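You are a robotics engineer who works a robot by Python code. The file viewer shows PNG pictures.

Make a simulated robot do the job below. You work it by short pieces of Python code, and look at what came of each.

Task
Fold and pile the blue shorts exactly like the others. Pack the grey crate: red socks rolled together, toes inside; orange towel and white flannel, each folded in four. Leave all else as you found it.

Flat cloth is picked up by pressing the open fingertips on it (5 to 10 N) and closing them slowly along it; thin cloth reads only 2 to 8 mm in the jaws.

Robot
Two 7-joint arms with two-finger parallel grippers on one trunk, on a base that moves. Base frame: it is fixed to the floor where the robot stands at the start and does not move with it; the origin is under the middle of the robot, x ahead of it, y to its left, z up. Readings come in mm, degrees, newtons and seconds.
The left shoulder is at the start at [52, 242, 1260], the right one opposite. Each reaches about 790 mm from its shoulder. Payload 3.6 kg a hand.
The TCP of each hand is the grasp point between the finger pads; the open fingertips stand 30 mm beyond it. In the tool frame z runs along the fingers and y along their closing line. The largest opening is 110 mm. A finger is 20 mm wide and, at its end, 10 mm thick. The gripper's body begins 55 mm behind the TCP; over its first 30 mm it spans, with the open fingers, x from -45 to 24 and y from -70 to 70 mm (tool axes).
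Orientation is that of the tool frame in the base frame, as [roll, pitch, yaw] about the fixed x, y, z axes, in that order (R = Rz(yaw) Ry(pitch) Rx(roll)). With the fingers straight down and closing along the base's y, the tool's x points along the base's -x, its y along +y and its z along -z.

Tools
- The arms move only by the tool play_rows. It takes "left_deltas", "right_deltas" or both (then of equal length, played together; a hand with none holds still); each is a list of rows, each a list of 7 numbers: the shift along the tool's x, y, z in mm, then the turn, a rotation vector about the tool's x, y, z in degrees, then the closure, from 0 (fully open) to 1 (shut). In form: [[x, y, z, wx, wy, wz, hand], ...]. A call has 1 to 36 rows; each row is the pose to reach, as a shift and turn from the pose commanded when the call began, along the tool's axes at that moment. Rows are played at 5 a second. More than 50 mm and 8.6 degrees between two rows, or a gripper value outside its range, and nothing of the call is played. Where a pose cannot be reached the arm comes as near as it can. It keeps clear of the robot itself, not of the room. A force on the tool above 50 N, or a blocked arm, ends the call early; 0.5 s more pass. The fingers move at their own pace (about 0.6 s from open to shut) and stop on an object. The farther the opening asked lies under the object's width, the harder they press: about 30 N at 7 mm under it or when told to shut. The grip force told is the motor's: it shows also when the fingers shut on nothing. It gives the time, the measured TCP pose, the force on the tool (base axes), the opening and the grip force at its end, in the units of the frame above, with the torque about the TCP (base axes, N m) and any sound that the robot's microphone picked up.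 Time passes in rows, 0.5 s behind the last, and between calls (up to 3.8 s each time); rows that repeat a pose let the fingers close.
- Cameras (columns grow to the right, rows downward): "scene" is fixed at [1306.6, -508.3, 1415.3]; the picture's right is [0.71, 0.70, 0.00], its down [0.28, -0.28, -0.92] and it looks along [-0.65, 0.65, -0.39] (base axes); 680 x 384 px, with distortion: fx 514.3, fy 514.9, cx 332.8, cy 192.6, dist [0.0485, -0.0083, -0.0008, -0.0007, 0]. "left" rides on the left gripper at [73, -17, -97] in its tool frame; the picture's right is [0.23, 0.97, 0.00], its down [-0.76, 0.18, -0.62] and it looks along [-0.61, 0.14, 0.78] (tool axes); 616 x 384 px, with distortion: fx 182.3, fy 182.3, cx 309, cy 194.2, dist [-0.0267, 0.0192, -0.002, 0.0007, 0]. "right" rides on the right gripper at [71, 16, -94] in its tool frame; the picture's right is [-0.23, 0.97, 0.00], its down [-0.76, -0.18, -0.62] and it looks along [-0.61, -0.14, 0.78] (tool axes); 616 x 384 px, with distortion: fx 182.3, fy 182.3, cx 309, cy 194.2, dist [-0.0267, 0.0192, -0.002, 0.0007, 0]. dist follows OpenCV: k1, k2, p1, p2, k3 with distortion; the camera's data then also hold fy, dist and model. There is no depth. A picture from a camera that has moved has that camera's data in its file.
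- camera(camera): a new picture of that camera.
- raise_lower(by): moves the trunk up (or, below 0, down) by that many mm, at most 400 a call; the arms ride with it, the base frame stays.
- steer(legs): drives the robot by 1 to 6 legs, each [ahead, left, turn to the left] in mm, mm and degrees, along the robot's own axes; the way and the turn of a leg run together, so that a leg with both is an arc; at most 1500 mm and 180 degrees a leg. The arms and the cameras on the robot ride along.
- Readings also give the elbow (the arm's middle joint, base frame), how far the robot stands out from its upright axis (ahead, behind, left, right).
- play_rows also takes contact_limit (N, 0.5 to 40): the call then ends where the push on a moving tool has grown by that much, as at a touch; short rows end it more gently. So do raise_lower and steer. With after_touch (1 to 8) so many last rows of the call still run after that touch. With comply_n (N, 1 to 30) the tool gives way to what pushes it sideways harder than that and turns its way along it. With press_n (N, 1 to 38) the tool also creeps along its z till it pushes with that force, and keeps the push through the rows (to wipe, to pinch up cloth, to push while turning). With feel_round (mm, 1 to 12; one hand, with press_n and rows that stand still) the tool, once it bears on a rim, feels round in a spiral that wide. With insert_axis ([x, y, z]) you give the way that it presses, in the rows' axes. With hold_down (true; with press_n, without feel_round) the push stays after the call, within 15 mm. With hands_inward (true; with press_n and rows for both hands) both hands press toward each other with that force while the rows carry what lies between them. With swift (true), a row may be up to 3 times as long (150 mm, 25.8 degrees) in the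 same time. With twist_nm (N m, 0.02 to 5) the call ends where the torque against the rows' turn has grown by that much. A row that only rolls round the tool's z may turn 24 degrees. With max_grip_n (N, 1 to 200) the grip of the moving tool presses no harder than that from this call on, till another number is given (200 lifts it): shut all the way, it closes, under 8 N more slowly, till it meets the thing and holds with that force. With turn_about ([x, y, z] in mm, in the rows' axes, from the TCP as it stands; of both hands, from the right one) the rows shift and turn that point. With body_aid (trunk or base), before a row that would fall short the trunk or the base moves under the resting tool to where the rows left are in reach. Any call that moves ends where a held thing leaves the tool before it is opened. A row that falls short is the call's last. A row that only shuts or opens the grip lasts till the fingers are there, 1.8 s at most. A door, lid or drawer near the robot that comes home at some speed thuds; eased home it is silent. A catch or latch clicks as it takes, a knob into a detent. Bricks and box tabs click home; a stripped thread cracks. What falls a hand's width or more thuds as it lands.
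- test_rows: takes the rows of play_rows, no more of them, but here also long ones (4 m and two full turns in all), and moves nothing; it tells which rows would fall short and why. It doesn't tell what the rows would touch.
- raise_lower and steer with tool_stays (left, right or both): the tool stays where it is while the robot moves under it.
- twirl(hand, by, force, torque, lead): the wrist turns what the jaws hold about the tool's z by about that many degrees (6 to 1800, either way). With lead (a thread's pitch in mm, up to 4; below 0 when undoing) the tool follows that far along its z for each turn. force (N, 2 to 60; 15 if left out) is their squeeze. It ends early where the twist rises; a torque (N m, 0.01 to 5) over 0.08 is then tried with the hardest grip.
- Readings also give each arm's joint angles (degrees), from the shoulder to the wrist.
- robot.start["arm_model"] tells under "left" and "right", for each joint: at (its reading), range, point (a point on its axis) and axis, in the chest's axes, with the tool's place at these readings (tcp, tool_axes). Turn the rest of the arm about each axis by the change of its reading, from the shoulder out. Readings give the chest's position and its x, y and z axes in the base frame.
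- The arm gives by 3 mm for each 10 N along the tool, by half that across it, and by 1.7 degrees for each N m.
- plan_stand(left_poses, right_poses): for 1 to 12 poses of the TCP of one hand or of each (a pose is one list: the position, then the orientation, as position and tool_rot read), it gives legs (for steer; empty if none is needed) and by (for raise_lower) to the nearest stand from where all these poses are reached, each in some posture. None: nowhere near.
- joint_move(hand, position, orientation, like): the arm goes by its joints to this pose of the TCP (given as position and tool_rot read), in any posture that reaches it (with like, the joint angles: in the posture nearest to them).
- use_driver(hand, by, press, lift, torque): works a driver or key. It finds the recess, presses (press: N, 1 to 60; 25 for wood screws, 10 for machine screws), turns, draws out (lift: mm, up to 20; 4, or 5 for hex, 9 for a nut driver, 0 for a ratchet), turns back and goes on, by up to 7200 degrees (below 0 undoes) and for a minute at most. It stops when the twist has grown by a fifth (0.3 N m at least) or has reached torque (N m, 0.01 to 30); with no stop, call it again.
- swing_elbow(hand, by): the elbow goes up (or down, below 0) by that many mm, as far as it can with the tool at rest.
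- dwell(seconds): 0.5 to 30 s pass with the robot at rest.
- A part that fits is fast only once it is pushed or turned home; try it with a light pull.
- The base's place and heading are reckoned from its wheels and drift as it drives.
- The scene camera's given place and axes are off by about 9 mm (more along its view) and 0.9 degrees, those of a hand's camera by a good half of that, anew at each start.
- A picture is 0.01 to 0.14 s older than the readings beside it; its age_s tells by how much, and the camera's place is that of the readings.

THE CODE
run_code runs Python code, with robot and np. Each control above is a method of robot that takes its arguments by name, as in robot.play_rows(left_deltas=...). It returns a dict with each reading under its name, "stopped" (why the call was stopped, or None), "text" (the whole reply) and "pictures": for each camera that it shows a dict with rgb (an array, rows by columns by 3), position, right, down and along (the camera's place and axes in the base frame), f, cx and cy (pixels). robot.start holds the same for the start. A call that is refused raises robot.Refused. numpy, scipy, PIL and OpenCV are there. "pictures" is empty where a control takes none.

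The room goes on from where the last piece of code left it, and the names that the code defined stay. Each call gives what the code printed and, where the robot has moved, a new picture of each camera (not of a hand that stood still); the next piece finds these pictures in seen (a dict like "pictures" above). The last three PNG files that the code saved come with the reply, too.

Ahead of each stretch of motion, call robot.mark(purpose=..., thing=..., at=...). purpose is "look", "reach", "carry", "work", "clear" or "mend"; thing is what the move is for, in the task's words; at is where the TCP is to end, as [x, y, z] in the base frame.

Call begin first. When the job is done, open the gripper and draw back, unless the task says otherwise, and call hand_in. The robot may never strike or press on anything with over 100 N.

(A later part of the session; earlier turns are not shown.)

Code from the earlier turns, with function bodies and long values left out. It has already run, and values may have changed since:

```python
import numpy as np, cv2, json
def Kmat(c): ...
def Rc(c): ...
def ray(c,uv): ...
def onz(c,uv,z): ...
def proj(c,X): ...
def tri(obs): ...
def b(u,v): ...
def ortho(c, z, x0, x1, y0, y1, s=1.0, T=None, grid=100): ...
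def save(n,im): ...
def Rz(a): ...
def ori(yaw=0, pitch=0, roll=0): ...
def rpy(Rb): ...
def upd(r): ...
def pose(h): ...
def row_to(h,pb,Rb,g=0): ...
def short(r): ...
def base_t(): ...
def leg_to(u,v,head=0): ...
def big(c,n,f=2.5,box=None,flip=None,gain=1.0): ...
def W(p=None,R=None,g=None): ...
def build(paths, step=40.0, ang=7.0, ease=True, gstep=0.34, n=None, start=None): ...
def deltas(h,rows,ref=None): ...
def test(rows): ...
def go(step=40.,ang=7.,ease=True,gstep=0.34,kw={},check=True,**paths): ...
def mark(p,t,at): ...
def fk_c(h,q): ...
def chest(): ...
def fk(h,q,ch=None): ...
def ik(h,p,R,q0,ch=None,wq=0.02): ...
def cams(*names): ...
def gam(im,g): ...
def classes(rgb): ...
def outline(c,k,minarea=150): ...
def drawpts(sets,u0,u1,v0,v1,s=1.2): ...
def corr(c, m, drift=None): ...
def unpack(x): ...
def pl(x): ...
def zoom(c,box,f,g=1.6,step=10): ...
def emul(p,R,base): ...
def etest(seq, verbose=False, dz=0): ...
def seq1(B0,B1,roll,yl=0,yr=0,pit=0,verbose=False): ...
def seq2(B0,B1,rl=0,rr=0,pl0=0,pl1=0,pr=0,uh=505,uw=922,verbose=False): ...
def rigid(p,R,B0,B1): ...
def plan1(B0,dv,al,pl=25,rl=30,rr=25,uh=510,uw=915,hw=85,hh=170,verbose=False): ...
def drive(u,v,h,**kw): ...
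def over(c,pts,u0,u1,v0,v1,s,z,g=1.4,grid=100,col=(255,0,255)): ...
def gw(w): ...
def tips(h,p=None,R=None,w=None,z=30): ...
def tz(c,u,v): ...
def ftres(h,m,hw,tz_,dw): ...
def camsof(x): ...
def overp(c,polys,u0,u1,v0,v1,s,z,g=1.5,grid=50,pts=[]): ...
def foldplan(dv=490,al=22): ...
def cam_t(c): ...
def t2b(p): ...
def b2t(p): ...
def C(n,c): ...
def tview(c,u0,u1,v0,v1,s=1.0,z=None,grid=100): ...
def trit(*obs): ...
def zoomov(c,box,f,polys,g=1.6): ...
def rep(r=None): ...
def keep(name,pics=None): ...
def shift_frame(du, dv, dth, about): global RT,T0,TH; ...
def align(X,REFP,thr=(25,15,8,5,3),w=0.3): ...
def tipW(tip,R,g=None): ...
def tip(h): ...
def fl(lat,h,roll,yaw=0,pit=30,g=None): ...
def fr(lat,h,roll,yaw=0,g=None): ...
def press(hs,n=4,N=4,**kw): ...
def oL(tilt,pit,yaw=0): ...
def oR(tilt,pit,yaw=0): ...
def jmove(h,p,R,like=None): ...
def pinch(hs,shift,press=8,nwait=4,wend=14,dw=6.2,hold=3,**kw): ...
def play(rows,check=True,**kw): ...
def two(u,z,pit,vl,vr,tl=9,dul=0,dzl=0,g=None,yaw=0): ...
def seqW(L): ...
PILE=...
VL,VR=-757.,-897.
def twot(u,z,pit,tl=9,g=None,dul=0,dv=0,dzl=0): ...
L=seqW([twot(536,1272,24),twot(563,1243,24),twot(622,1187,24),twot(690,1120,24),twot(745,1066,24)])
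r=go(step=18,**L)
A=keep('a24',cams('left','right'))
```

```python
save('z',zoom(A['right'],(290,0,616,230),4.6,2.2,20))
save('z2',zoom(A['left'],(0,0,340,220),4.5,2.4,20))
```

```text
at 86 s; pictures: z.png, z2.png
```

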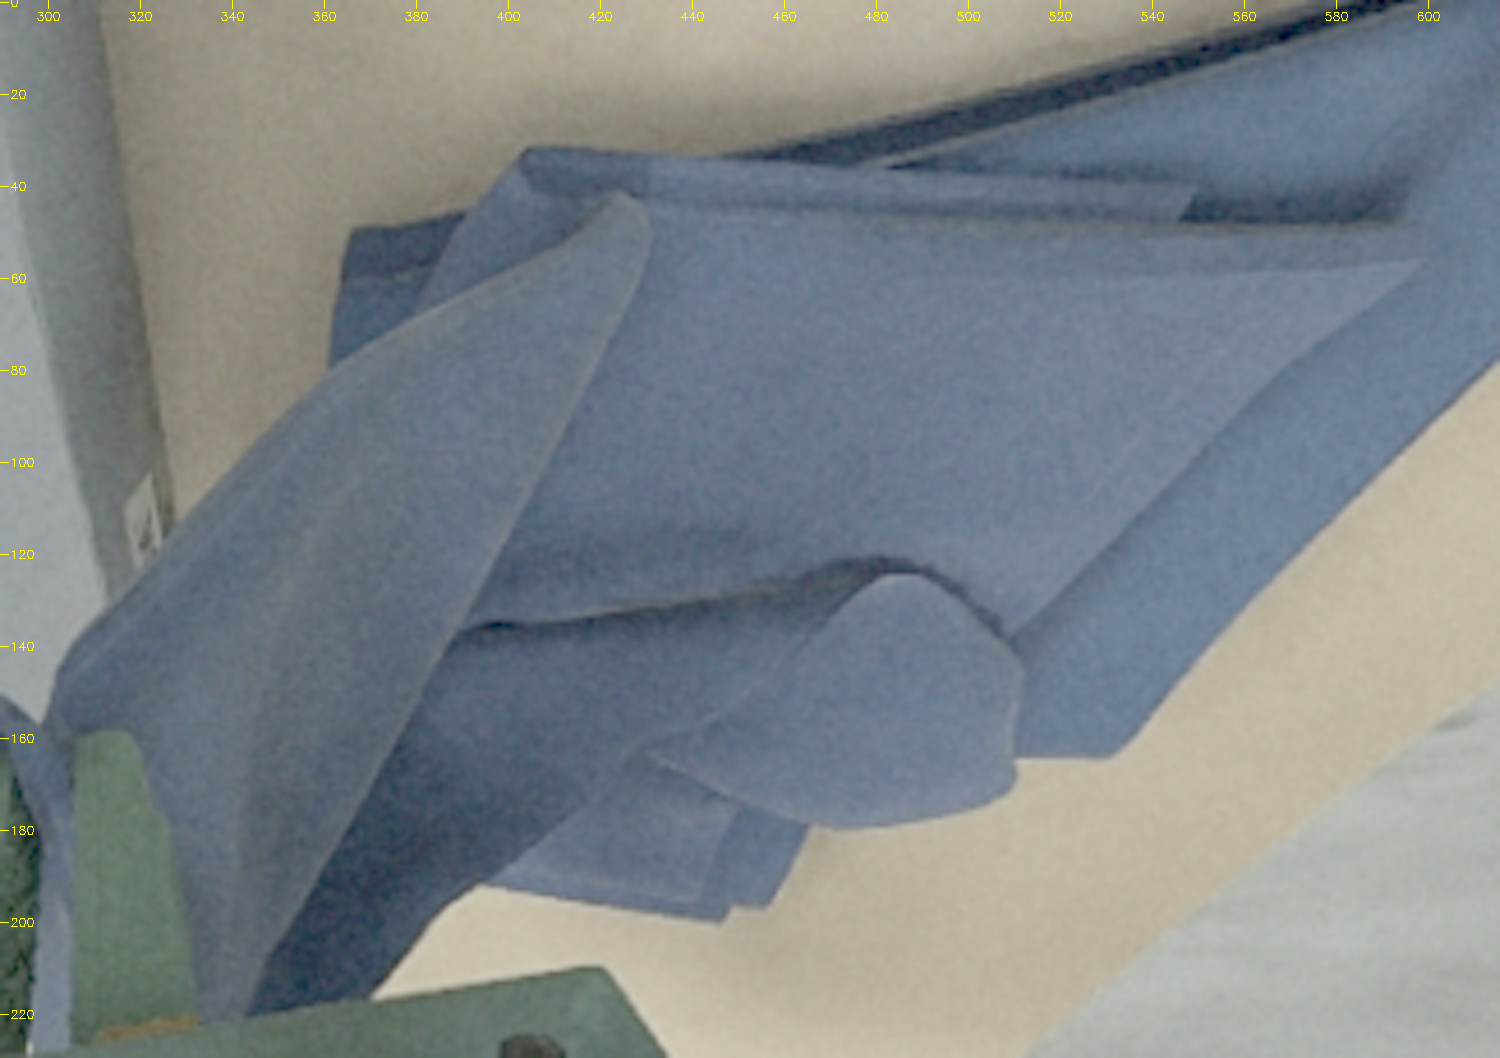

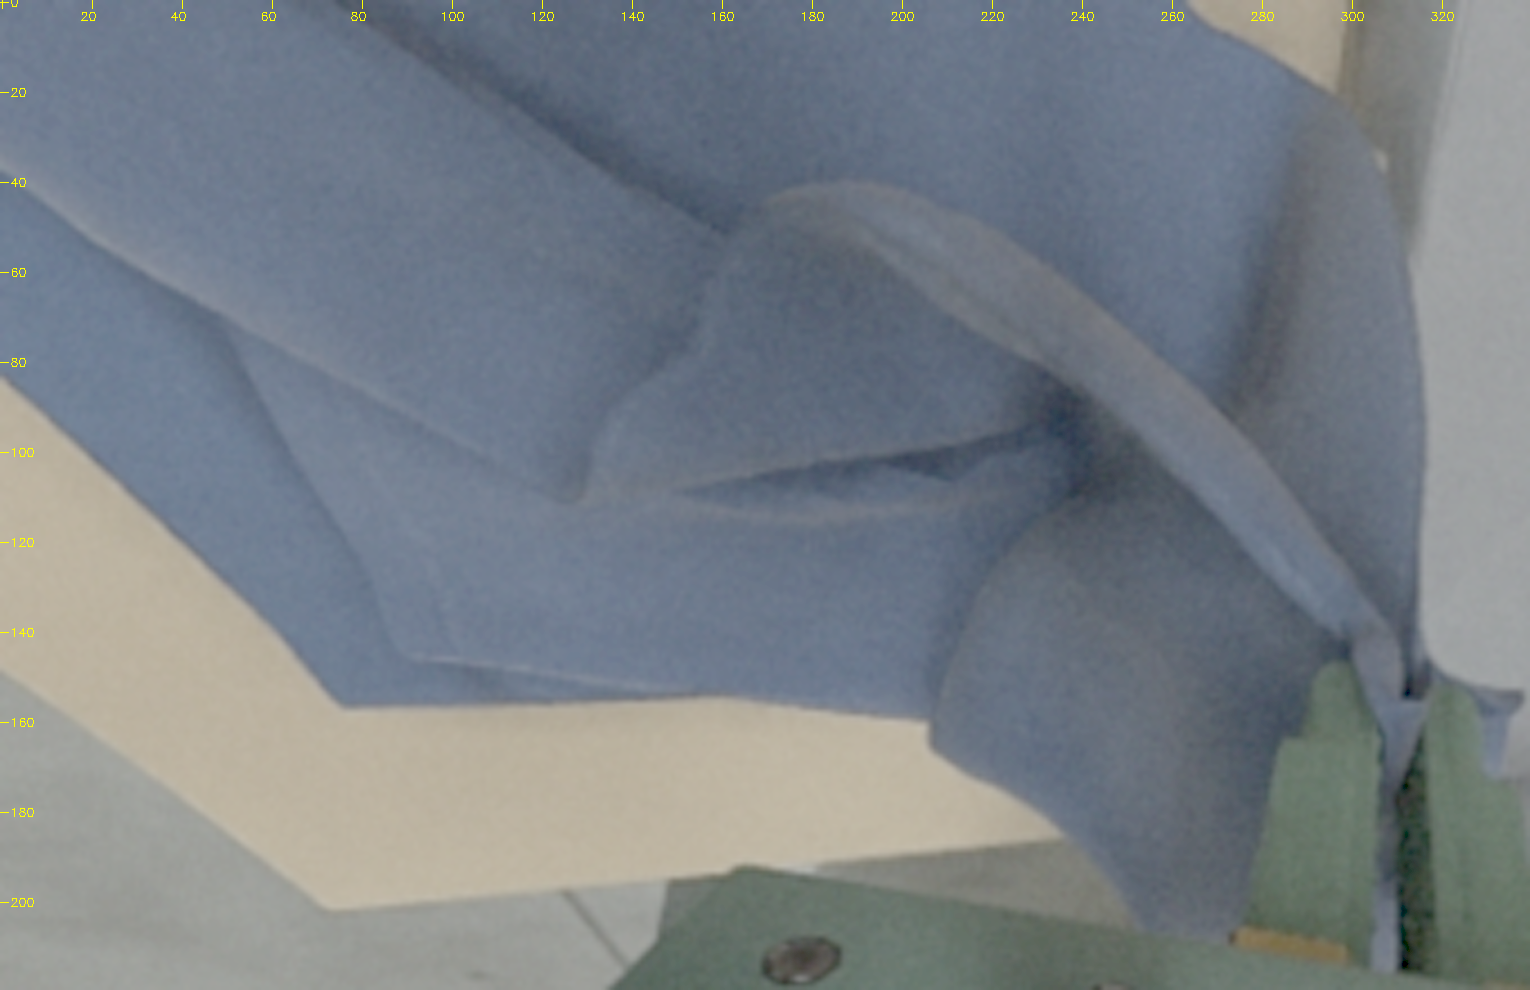

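```python
B=base_t(); B4=(25,B[1],B[2])
print(etest([(B,{h:w[:2] for h,w in d.items()}) for d in [twot(620,1200,24),twot(510,1300,22)]]+[(B4,{h:w[:2] for h,w in twot(u,z,p).items()}) for u,z,p in ((378,1300,22),(378,1085,22),(560,1085,30),(790,1115,42),(740,1040,42),(620,930,40),(516,845,35))]))
L=seqW([twot(690,1135,24),twot(600,1225,24),twot(540,1285,23),twot(510,1302,22)])
mark('mend','blue shorts',L['right'][-1][0])
r=go(step=26,**L); rep(r)
mark('mend','blue shorts',[367,-901,1330])
r=drive(22,B[1],0); rep(r)
```

```text
every row is in reach
stopped: None t 90.3 []
left [ 497.4 -751.4 1328. ] z [ 0.37 -0.15 -0.92] y [ 0.93 -0.    0.38] F [-0.  -0.5 -1.3] w 5.9 gf 19.2 J [119, 27, -63, 119, 153, -131, 53]
right [ 496.5 -902.4 1329. ] z [ 0.37  0.16 -0.91] y [-0.93  0.   -0.38] F [ 0.3 -0.3 -1.4] w 9.7 gf 25.9 J [124, 32, -69, 121, 150, -122, 44]
base [ 153.8 -820.8   -0.5] chest [ 191. -818. 1263.]
leg [-131.8   -0.6    0.5]
stopped: None t 92.3 []
left [ 365.5 -747.  1327.9] z [ 0.37 -0.15 -0.91] y [0.93 0.01 0.38] F [ 0.1 -0.5 -1.3] w 5.9 gf 19.3 J [119, 27, -63, 120, 152, -131, 53]
right [ 366.7 -897.9 1328.3] z [ 0.37  0.16 -0.92] y [-0.93 -0.01 -0.38] F [ 0.2 -0.4 -1.5] w 9.7 gf 25.9 J [124, 32, -69, 121, 150, -122, 44]
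base [  28.5 -821.9    0.1] chest [  59. -818. 1263.]
at 92 s; pictures: scene, right, left
```

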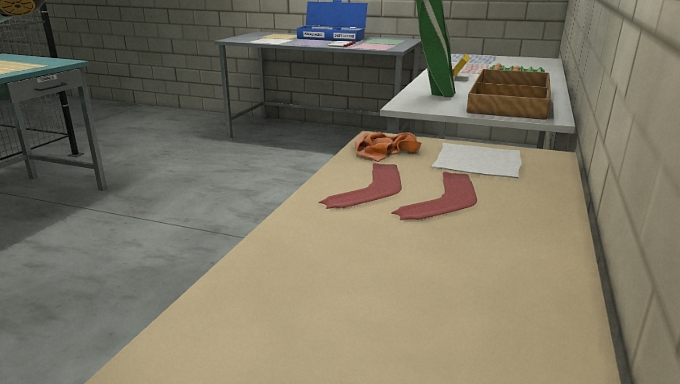

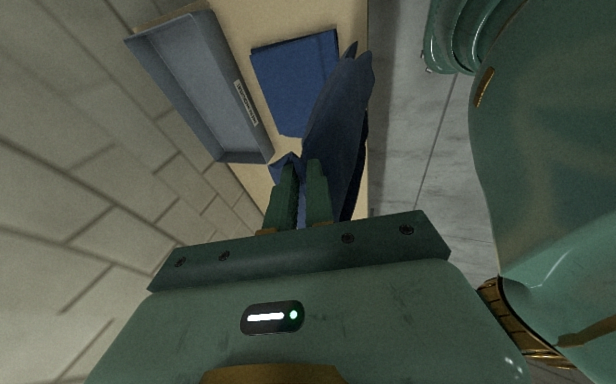

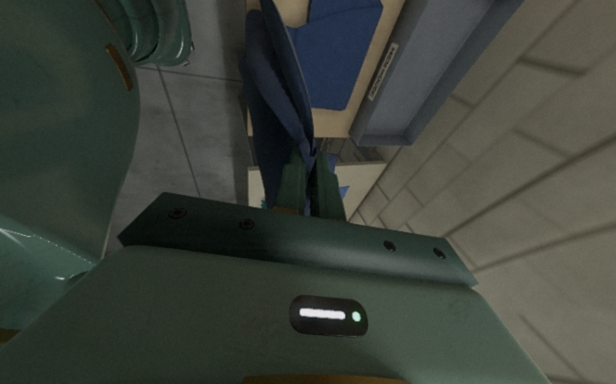

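```python
A=keep('a25',cams('left','right'))
save('z',np.hstack([zoom(A['left'],(210,0,380,210),4.5,2.4,20),zoom(A['right'],(250,20,420,230),4.5,2.2,20)]))
print(tip('left'),tip('right'))
```

```text
[ 376.67857543 -751.65844046 1300.46116565] [ 377.74707113 -893.03938188 1300.84858735]
at 96 s; pictures: z.png
```

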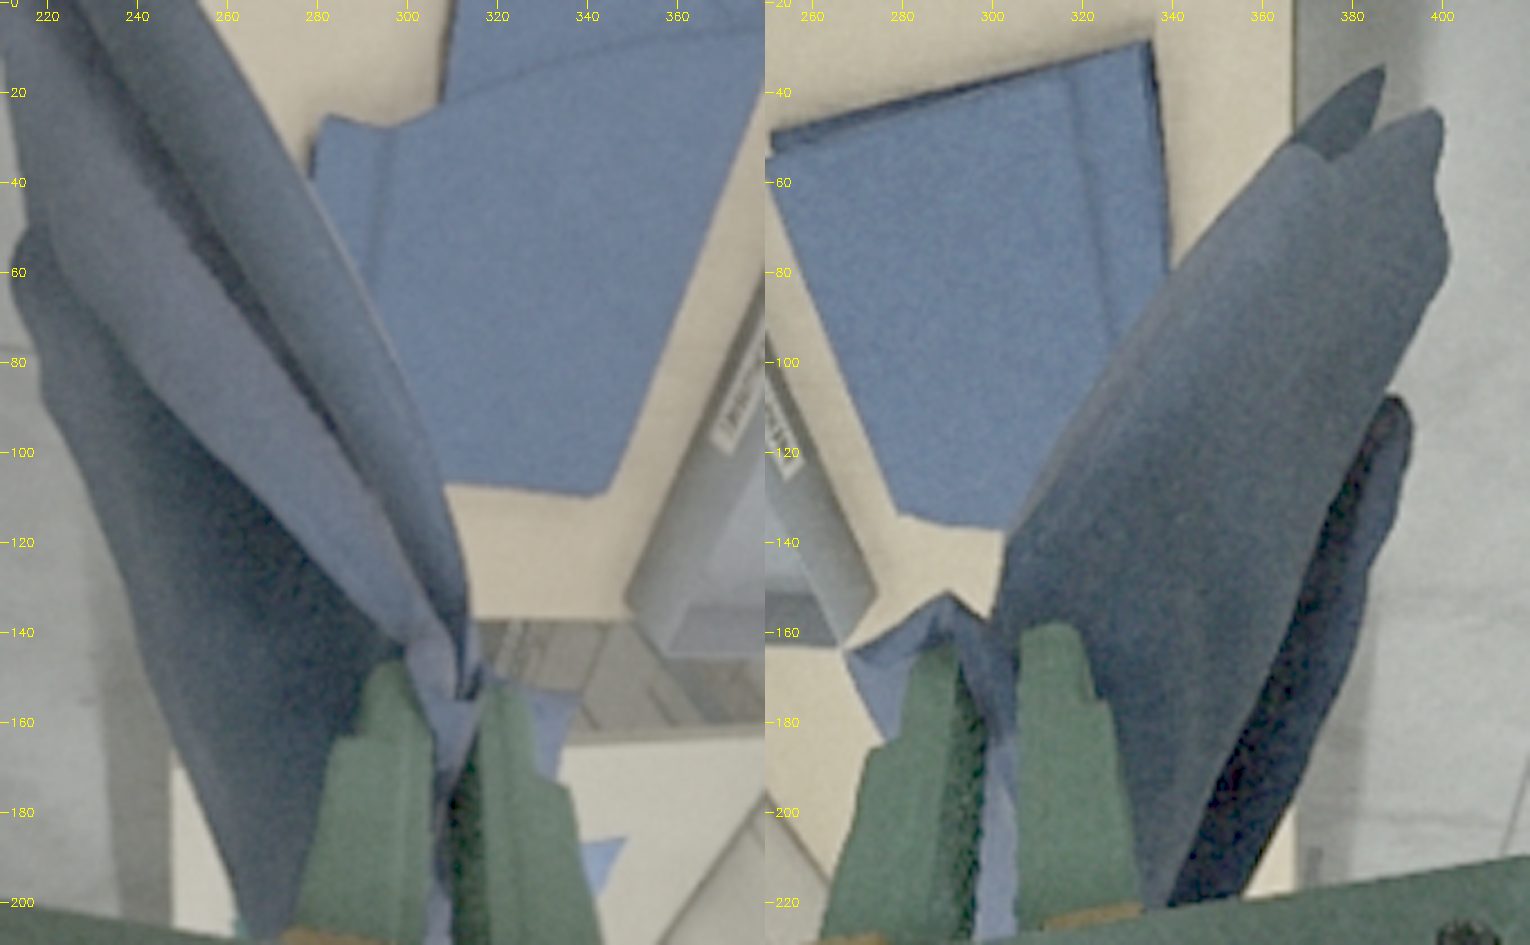

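```python
L=seqW([twot(356,1255,22),twot(356,1160,22),twot(362,1085,23),twot(410,1050,25),twot(500,1045,29)])
print(test(build(L)))
mark('mend','blue shorts',L['right'][-1][0])
r=go(step=24,**L); rep(r)
```

```text
right hand would fall short: row 6 (row 6: joint 4 at its end (1 is at the shoulder); short by 28.0 mm and 1.0 degrees; another posture of the arm reaches the last pose; with body_aid the robot looks for a place from which the rows are in reach)
NOT PLAYED: right hand would fall short: row 9, 10 (row 9: joint 4 at its end (1 is at the shoulder); short by 20.0 mm and 0.0 degrees; another posture of the arm reaches the last pose; with body_aid the robot looks for a place from which the rows are in reach)
Traceback (most recent call last):
  File "code73", line 5, in <module>
    r=go(step=24,**L); rep(r)
  File "code8", line 52, in go
    return play(build(paths,step,ang,ease,gstep),check=check,**kw)
  File "code55", line 6, in play
    if 'every row' not in t: print('NOT PLAYED:',t); raise RuntimeError('not in reach')
                                                     ^^^^^^^^^^^^^^^^^^^^^^^^^^^^^^^^^^
RuntimeError: not in reach
at 99 s; pictures: scene
```

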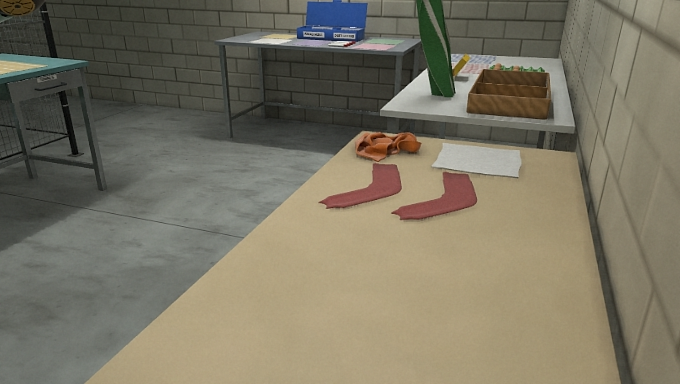

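```python
L=seqW([twot(358,1255,18),twot(360,1190,12),twot(380,1100,12),twot(420,1052,15),twot(500,1045,24)])
mark('mend','blue shorts',L['right'][-1][0])
r=go(step=24,**L); rep(r)
```

```text
stopped: None t 102.6 []
left [ 487.4 -752.4 1072.4] z [ 0.4  -0.15 -0.9 ] y [ 0.91 -0.    0.41] F [-1.2 -0.5 -1.4] w 5.9 gf 19.5 J [68, 26, -63, 116, 94, -123, 26]
right [ 487.5 -901.8 1072.4] z [ 0.4   0.16 -0.9 ] y [-0.91 -0.   -0.41] F [ 0.1 -0.4 -1.1] w 9.7 gf 26.1 J [78, 34, -74, 119, 93, -108, 23]
base [  28.5 -821.8    0.1] chest [  58. -818. 1263.]
at 103 s; pictures: scene, right, left
```

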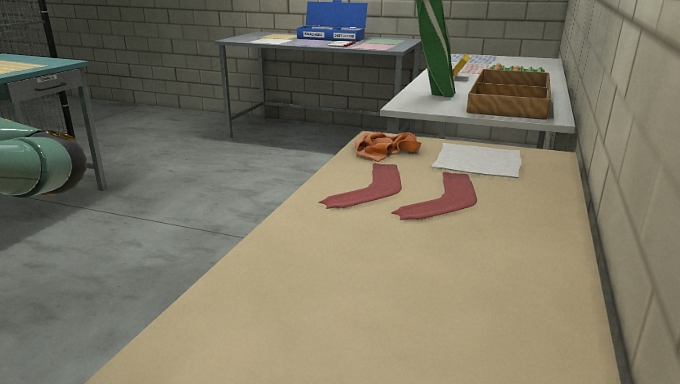

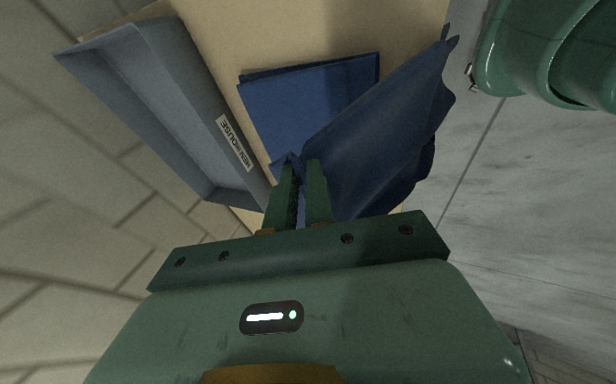

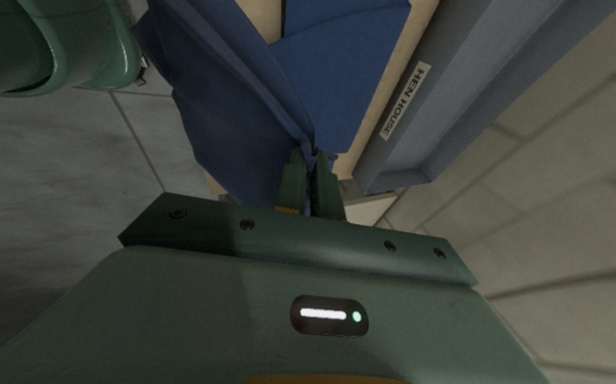

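```python
A=keep('a26',cams('left','right'))
save('z',np.hstack([zoom(A['left'],(120,0,330,220),3.8,2.6,20),zoom(A['right'],(290,10,480,230),3.8,2.3,20)]))
```

```text
at 104 s; pictures: z.png
```

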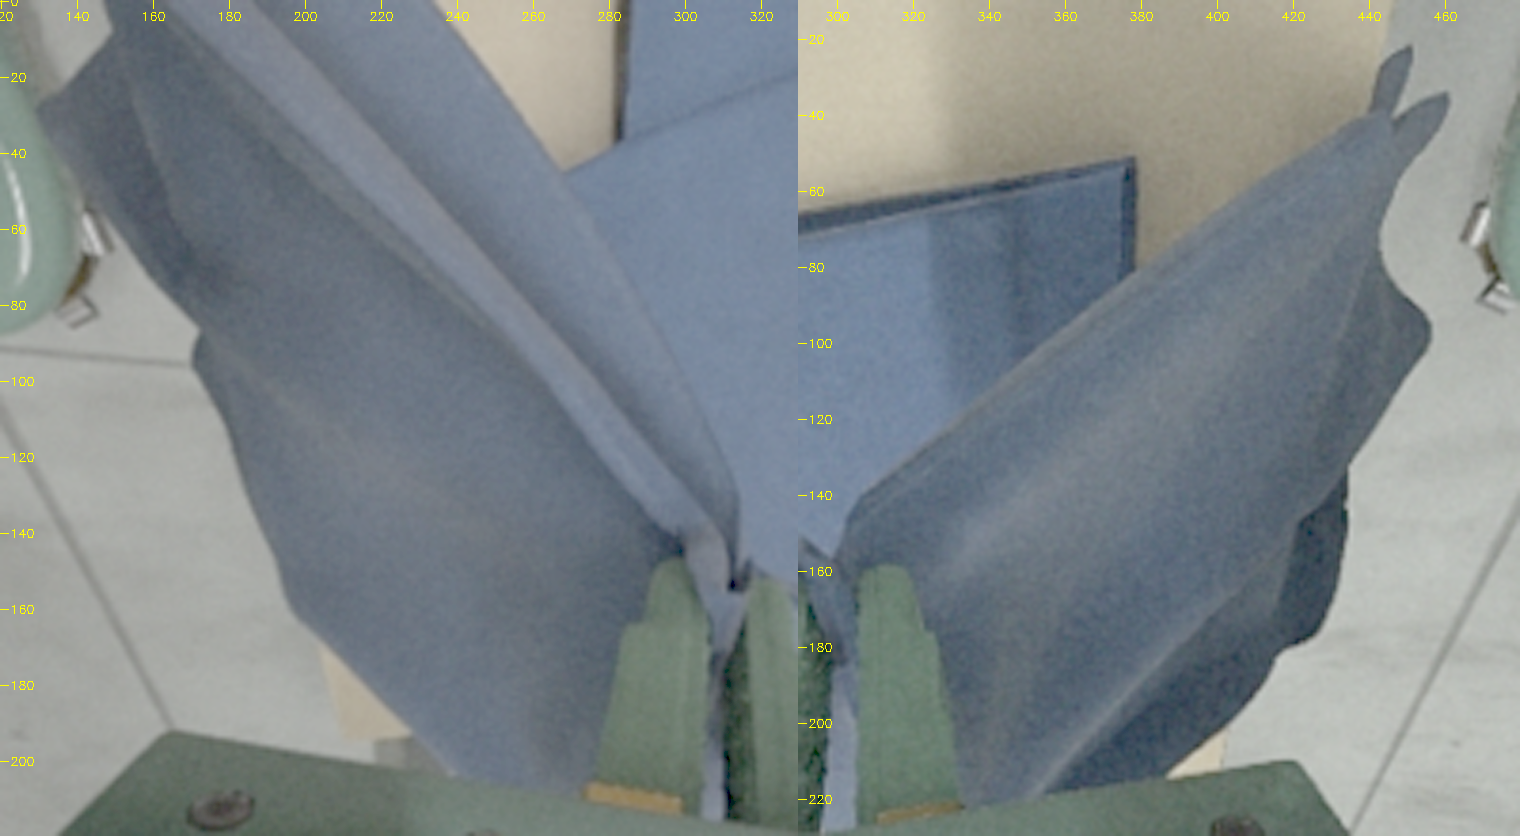

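```python
L=seqW([twot(575,1000,30),twot(690,985,38),twot(765,1010,44),twot(785,1070,44)])
mark('carry','blue shorts',L['right'][-1][0])
r=go(step=20,**L); rep(r)
A=keep('a27',cams('left','right'))
save('r',np.hstack([overp(A['right'],[(PILE,(255,255,0))],380,800,-980,-560,1.8,828,1.9,50),overp(A['left'],[(PILE,(255,255,0))],380,800,-980,-560,1.8,828,2.1,50)]))
```

```text
stopped: None t 107.8 []
left [ 764.9 -752.8 1091.7] z [ 0.69 -0.16 -0.71] y [ 0.72 -0.    0.69] F [-0.7 -1.9 -0.6] w 5.6 gf 18.4 J [79, 3, -56, 45, 57, -69, -38]
right [ 764.8 -901.8 1091.8] z [ 0.68  0.16 -0.71] y [-0.72 -0.   -0.69] F [ 0.5  0.3 -1.5] w 10.1 gf 26.4 J [82, 9, -66, 49, 65, -66, -35]
base [  28.5 -821.8    0.1] chest [  59. -818. 1263.]
at 108 s; pictures: scene, right, left, r.png
```

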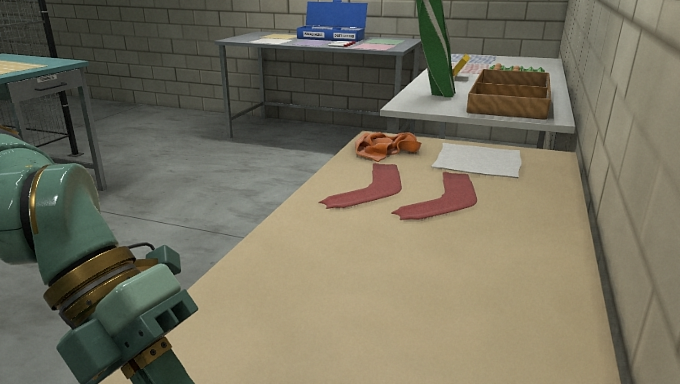

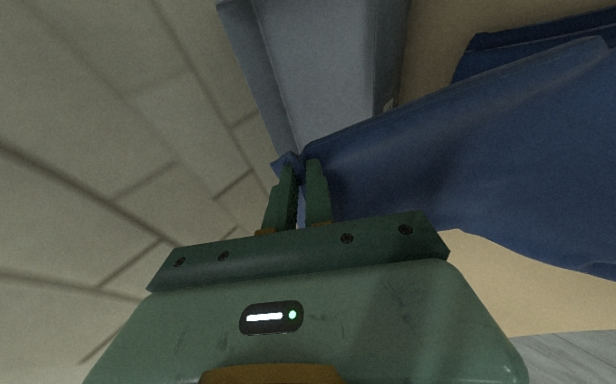

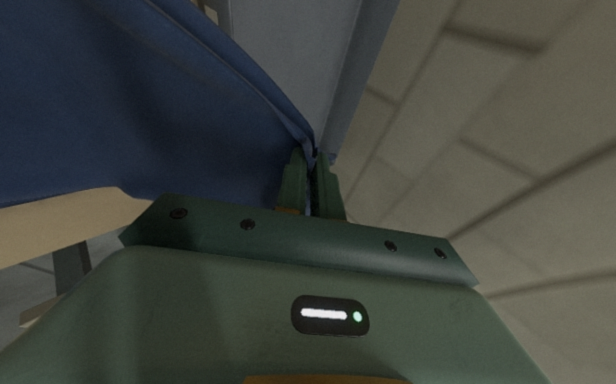

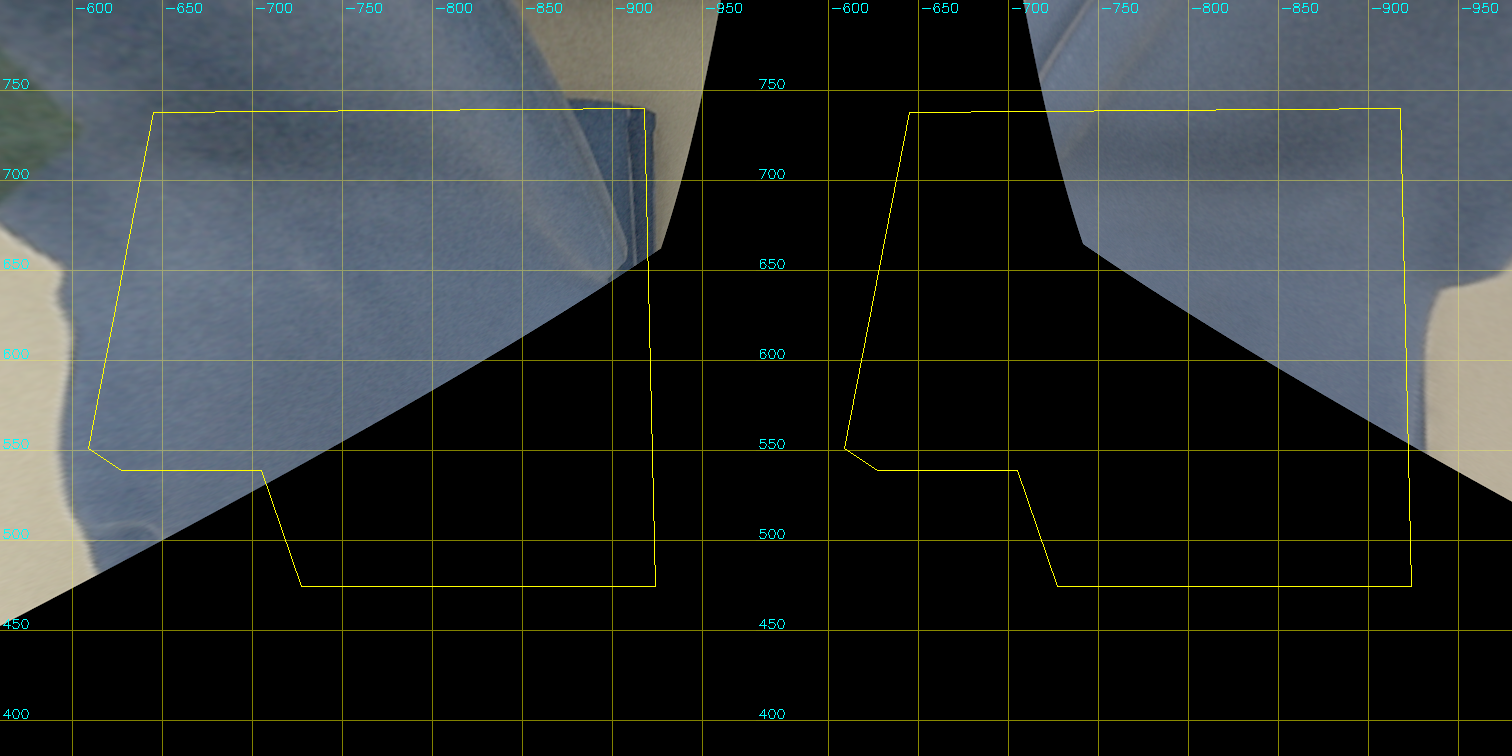

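```python
B=base_t()
mark('carry','blue shorts',[830,-902,1092])
r=drive(B[0]+65,B[1],0); rep(r)
print(tip('left'),tip('right'))
L=seqW([twot(810,1082,35),twot(765,1080,22)])
mark('carry','blue shorts',L['right'][-1][0])
r=go(step=18,**L); rep(r)
A=keep('a28',cams('left','right'))
save('r',np.hstack([overp(A['right'],[(PILE,(255,255,0))],420,820,-980,-560,1.8,832,1.9,50),overp(A['left'],[(PILE,(255,255,0))],420,820,-980,-560,1.8,832,2.1,50)]))
```

```text
leg [65.  -0.1 -0.1]
stopped: None t 109.8 []
left [ 828.1 -753.5 1092.3] z [ 0.69 -0.16 -0.71] y [ 0.72 -0.    0.7 ] F [-0.6 -1.9 -0.8] w 5.6 gf 18.5 J [79, 3, -56, 45, 57, -69, -38]
right [ 827.8 -902.6 1092. ] z [ 0.68  0.16 -0.71] y [-0.72  0.   -0.69] F [ 0.2  0.1 -1.5] w 10.1 gf 26.4 J [82, 9, -66, 49, 65, -66, -35]
base [  88.5 -818.     0.1] chest [ 122. -818. 1263.]
[ 848.66586694 -758.40382857 1071.04861764] [ 848.31759408 -897.75569037 1070.67584948]
stopped: None t 111.7 []
left [ 754.7 -751.6 1106.7] z [ 0.37 -0.16 -0.91] y [0.93 0.   0.38] F [-0.1 -1.2 -0.3] w 5.4 gf 17.9 J [80, 4, -49, 54, 80, -105, -23]
right [ 754.  -901.5 1107.1] z [ 0.37  0.16 -0.91] y [-0.93  0.   -0.38] F [ 0.6  0.6 -1. ] w 9.7 gf 25.9 J [85, 11, -62, 57, 90, -99, -22]
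base [  88.4 -818.     0.1] chest [ 123. -818. 1263.]
at 112 s; pictures: scene, right, left, r.png
```

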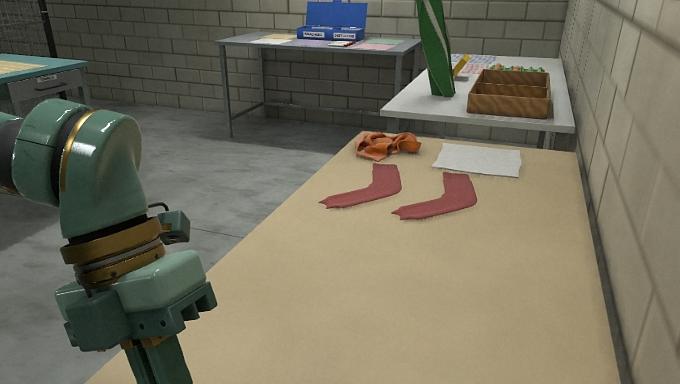

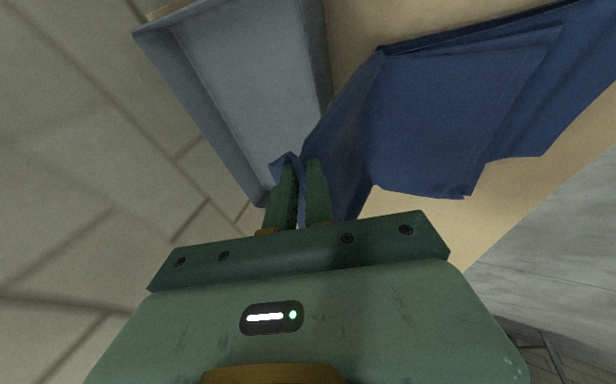

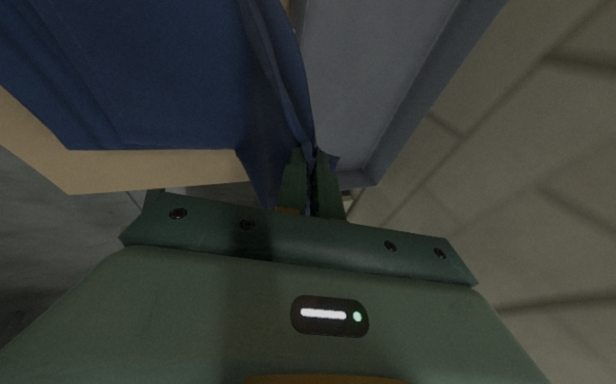

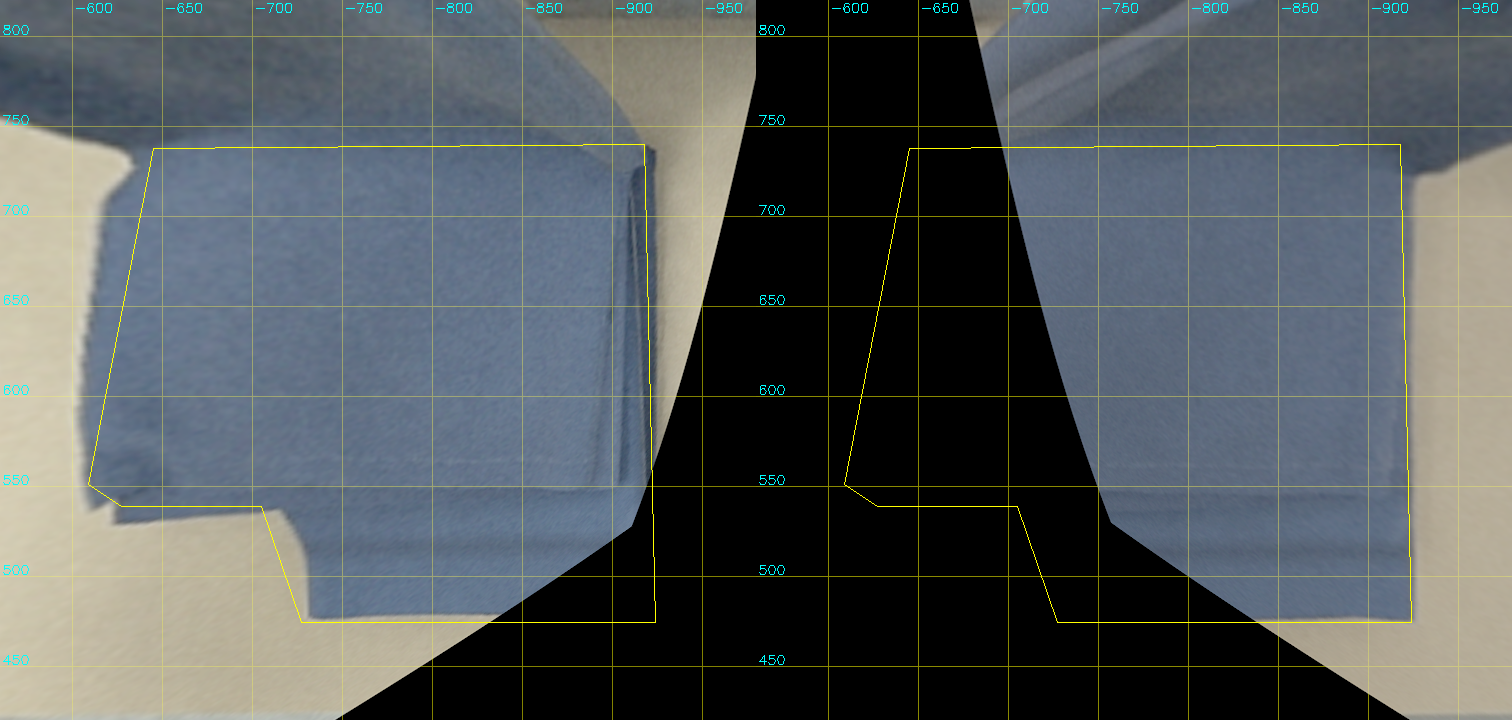

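```python
L=seqW([twot(738,1030,24),twot(682,975,26),twot(612,910,27),twot(556,866,26),twot(520,842,24)])
mark('work','blue shorts',L['right'][-1][0])
r=go(step=20,**L); rep(r)
A=keep('a29',cams('left','right'))
save('r',np.hstack([overp(A['right'],[(PILE,(255,255,0))],420,820,-980,-560,1.8,836,1.9,50),overp(A['left'],[(PILE,(255,255,0))],420,820,-980,-560,1.8,836,2.1,50)]))
```

```text
stopped: None t 116.1 []
left [ 507.5 -752.7  873.9] z [ 0.41 -0.15 -0.9 ] y [0.91 0.   0.41] F [ 1.6 -0.5  7.8] w 6.7 gf 21.5 J [37, 26, -65, 111, 51, -99, 6]
right [ 507.8 -901.7  871.6] z [ 0.41  0.15 -0.9 ] y [-0.91  0.   -0.42] F [ 2.4 -0.8  4.9] w 10.3 gf 26.9 J [48, 33, -79, 112, 53, -90, 13]
base [  88.4 -818.     0.1] chest [ 122. -818. 1262.]
at 116 s; pictures: scene, right, left, r.png
```

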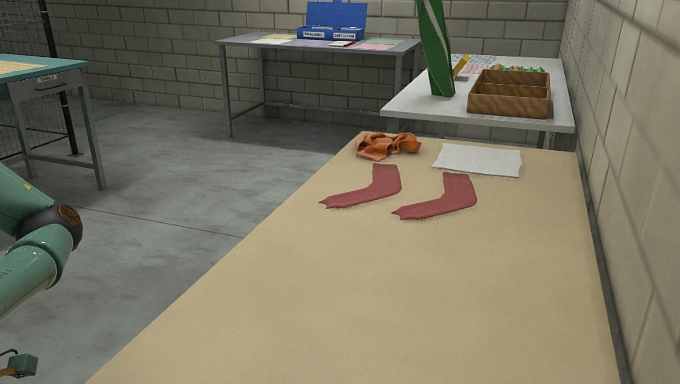

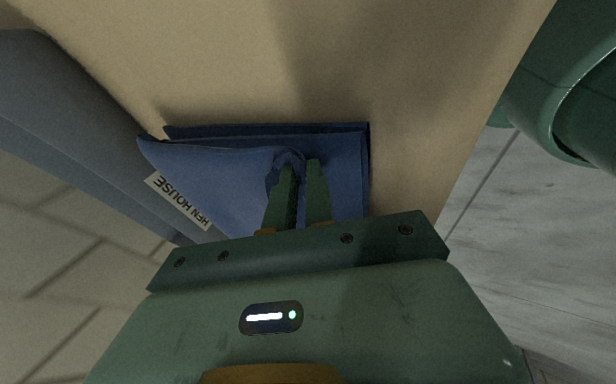

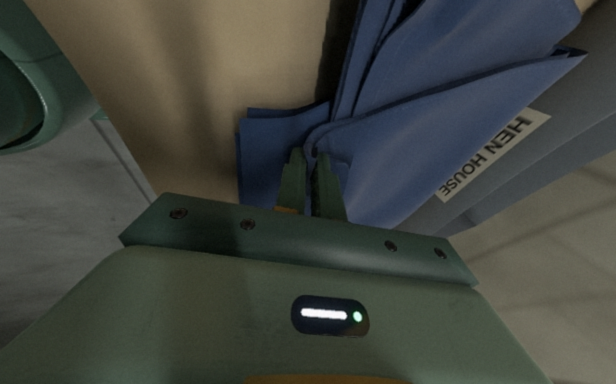

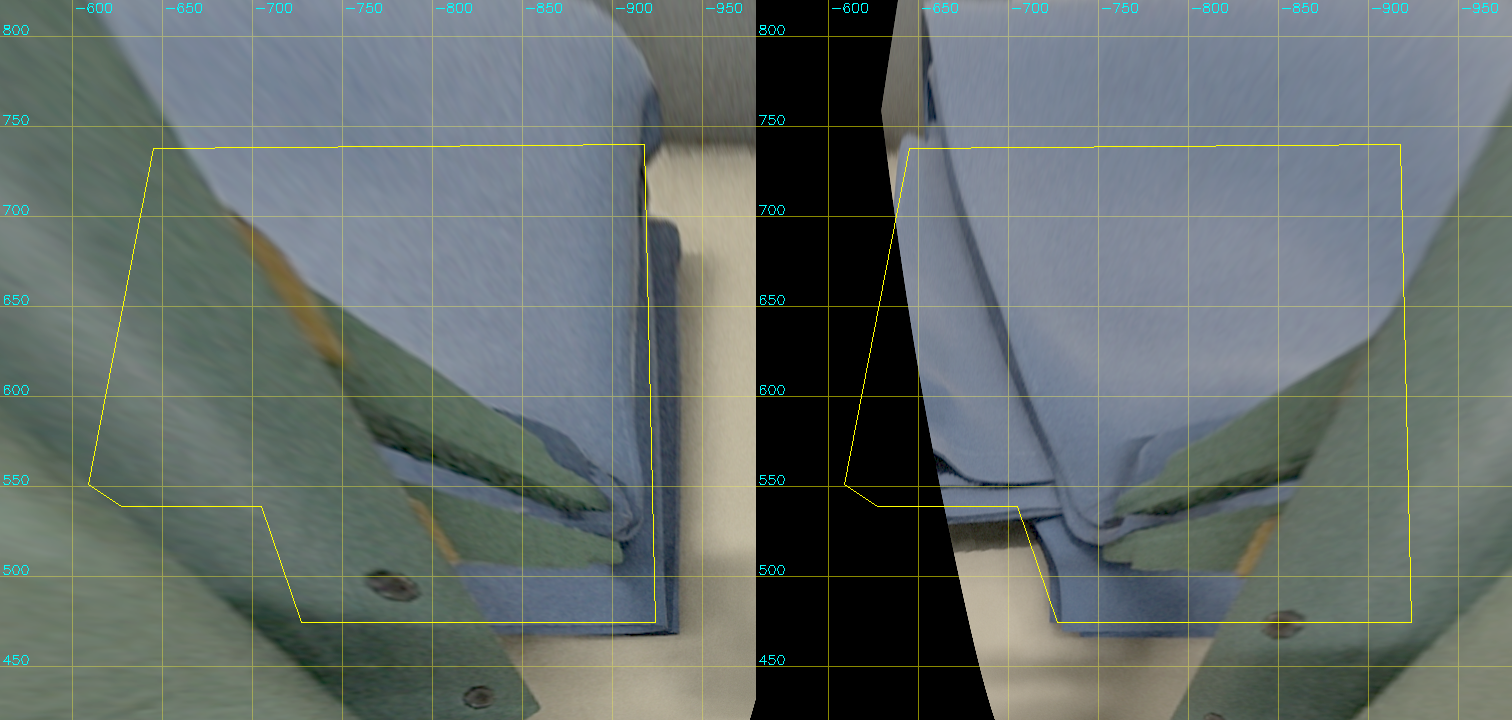

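```python
L=seqW([twot(519,850,22,g=1.0),twot(517,854,16,g=gw(30)),twot(520,872,8,g=gw(60)),twot(530,905,0,g=gw(70))])
mark('clear','blue shorts',L['right'][-1][0])
r=go(step=14,gstep=0.16,**L); rep(r)
A=keep('a30',cams('left','right'))
save('z',np.hstack([zoom(A['left'],(230,20,470,230),3.2,2.2,20),zoom(A['right'],(150,60,390,270),3.2,2.0,20)]))
```

```text
stopped: None t 118.2 []
left [ 530.2 -752.7  931.2] z [-0.01 -0.16 -0.99] y [ 1.   -0.01 -0.01] F [-0.2 -0.1 -0.2] w 68.8 gf 0.0 J [53, 21, -60, 97, 96, -118, 11]
right [ 530.4 -902.3  932.4] z [-0.01  0.15 -0.99] y [-1.   -0.01  0.01] F [-0.1  0.  -0.4] w 68.8 gf 0.0 J [64, 29, -75, 99, 99, -103, 8]
base [  88.4 -818.     0.1] chest [ 122. -818. 1262.]
at 118 s; pictures: scene, right, left, z.png
```

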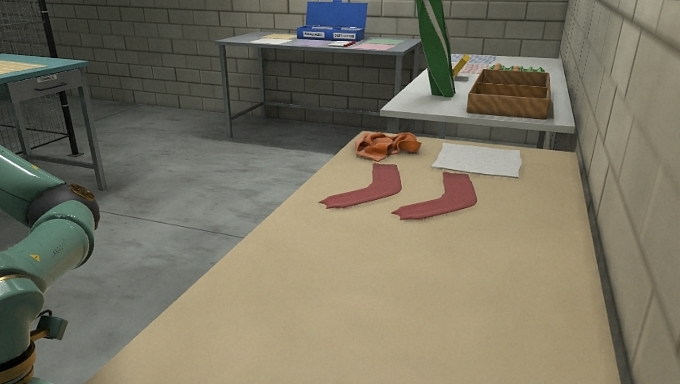

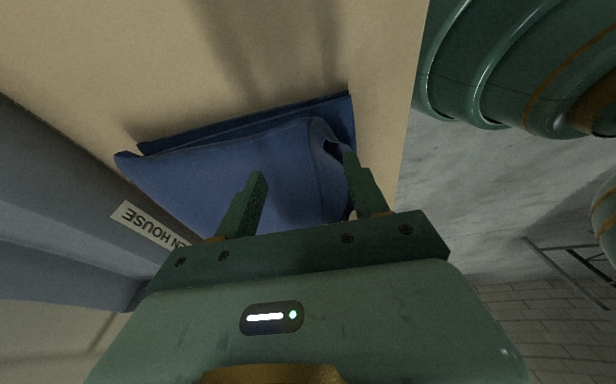

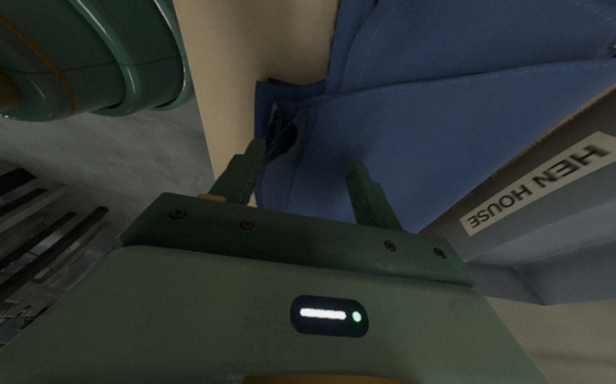

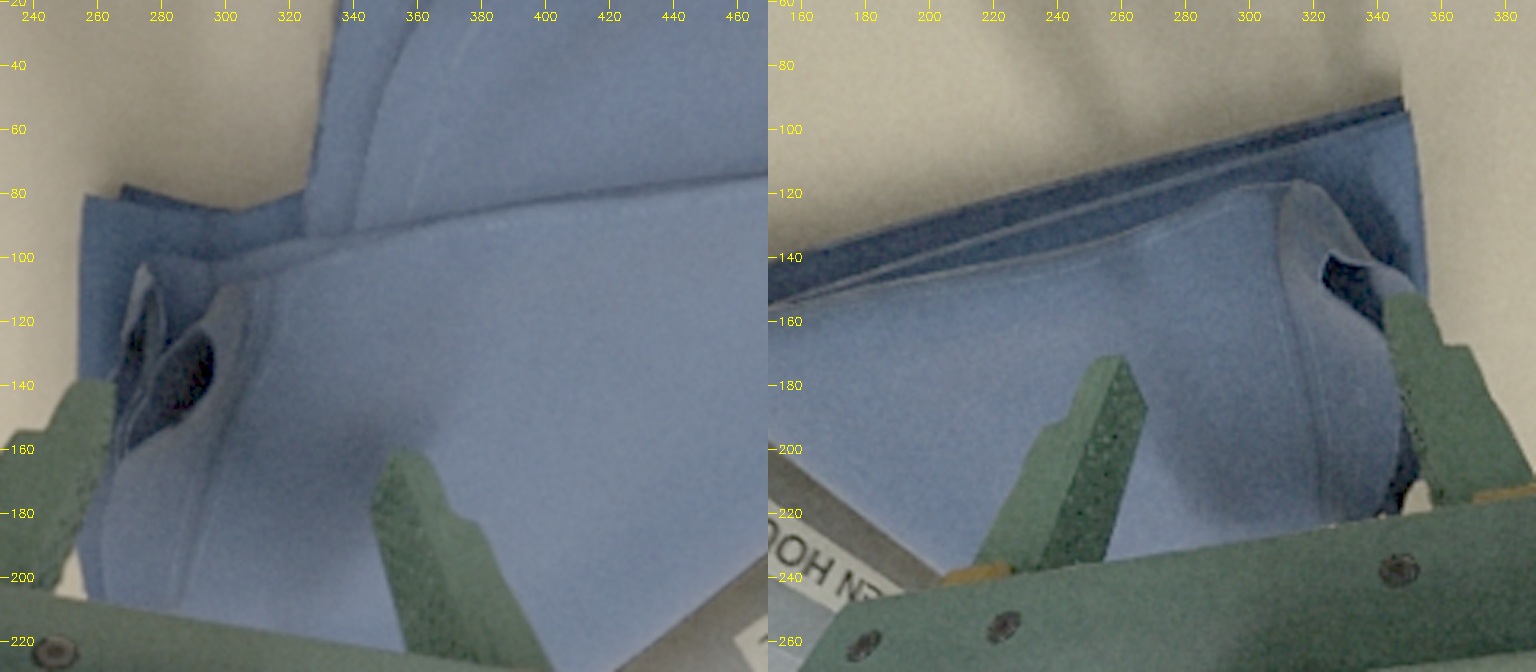

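```python
save('r',np.hstack([overp(A['right'],[(PILE,(255,255,0))],420,820,-980,-560,1.8,845,1.9,50),overp(A['left'],[(PILE,(255,255,0))],420,820,-980,-560,1.8,845,2.1,50)]))
save('z',zoom(A['left'],(300,0,616,160),4.8,2.3,20))
save('z2',zoom(A['right'],(100,80,380,260),5.3,2.1,20))
```

```text
at 118 s; pictures: r.png, z.png, z2.png
```

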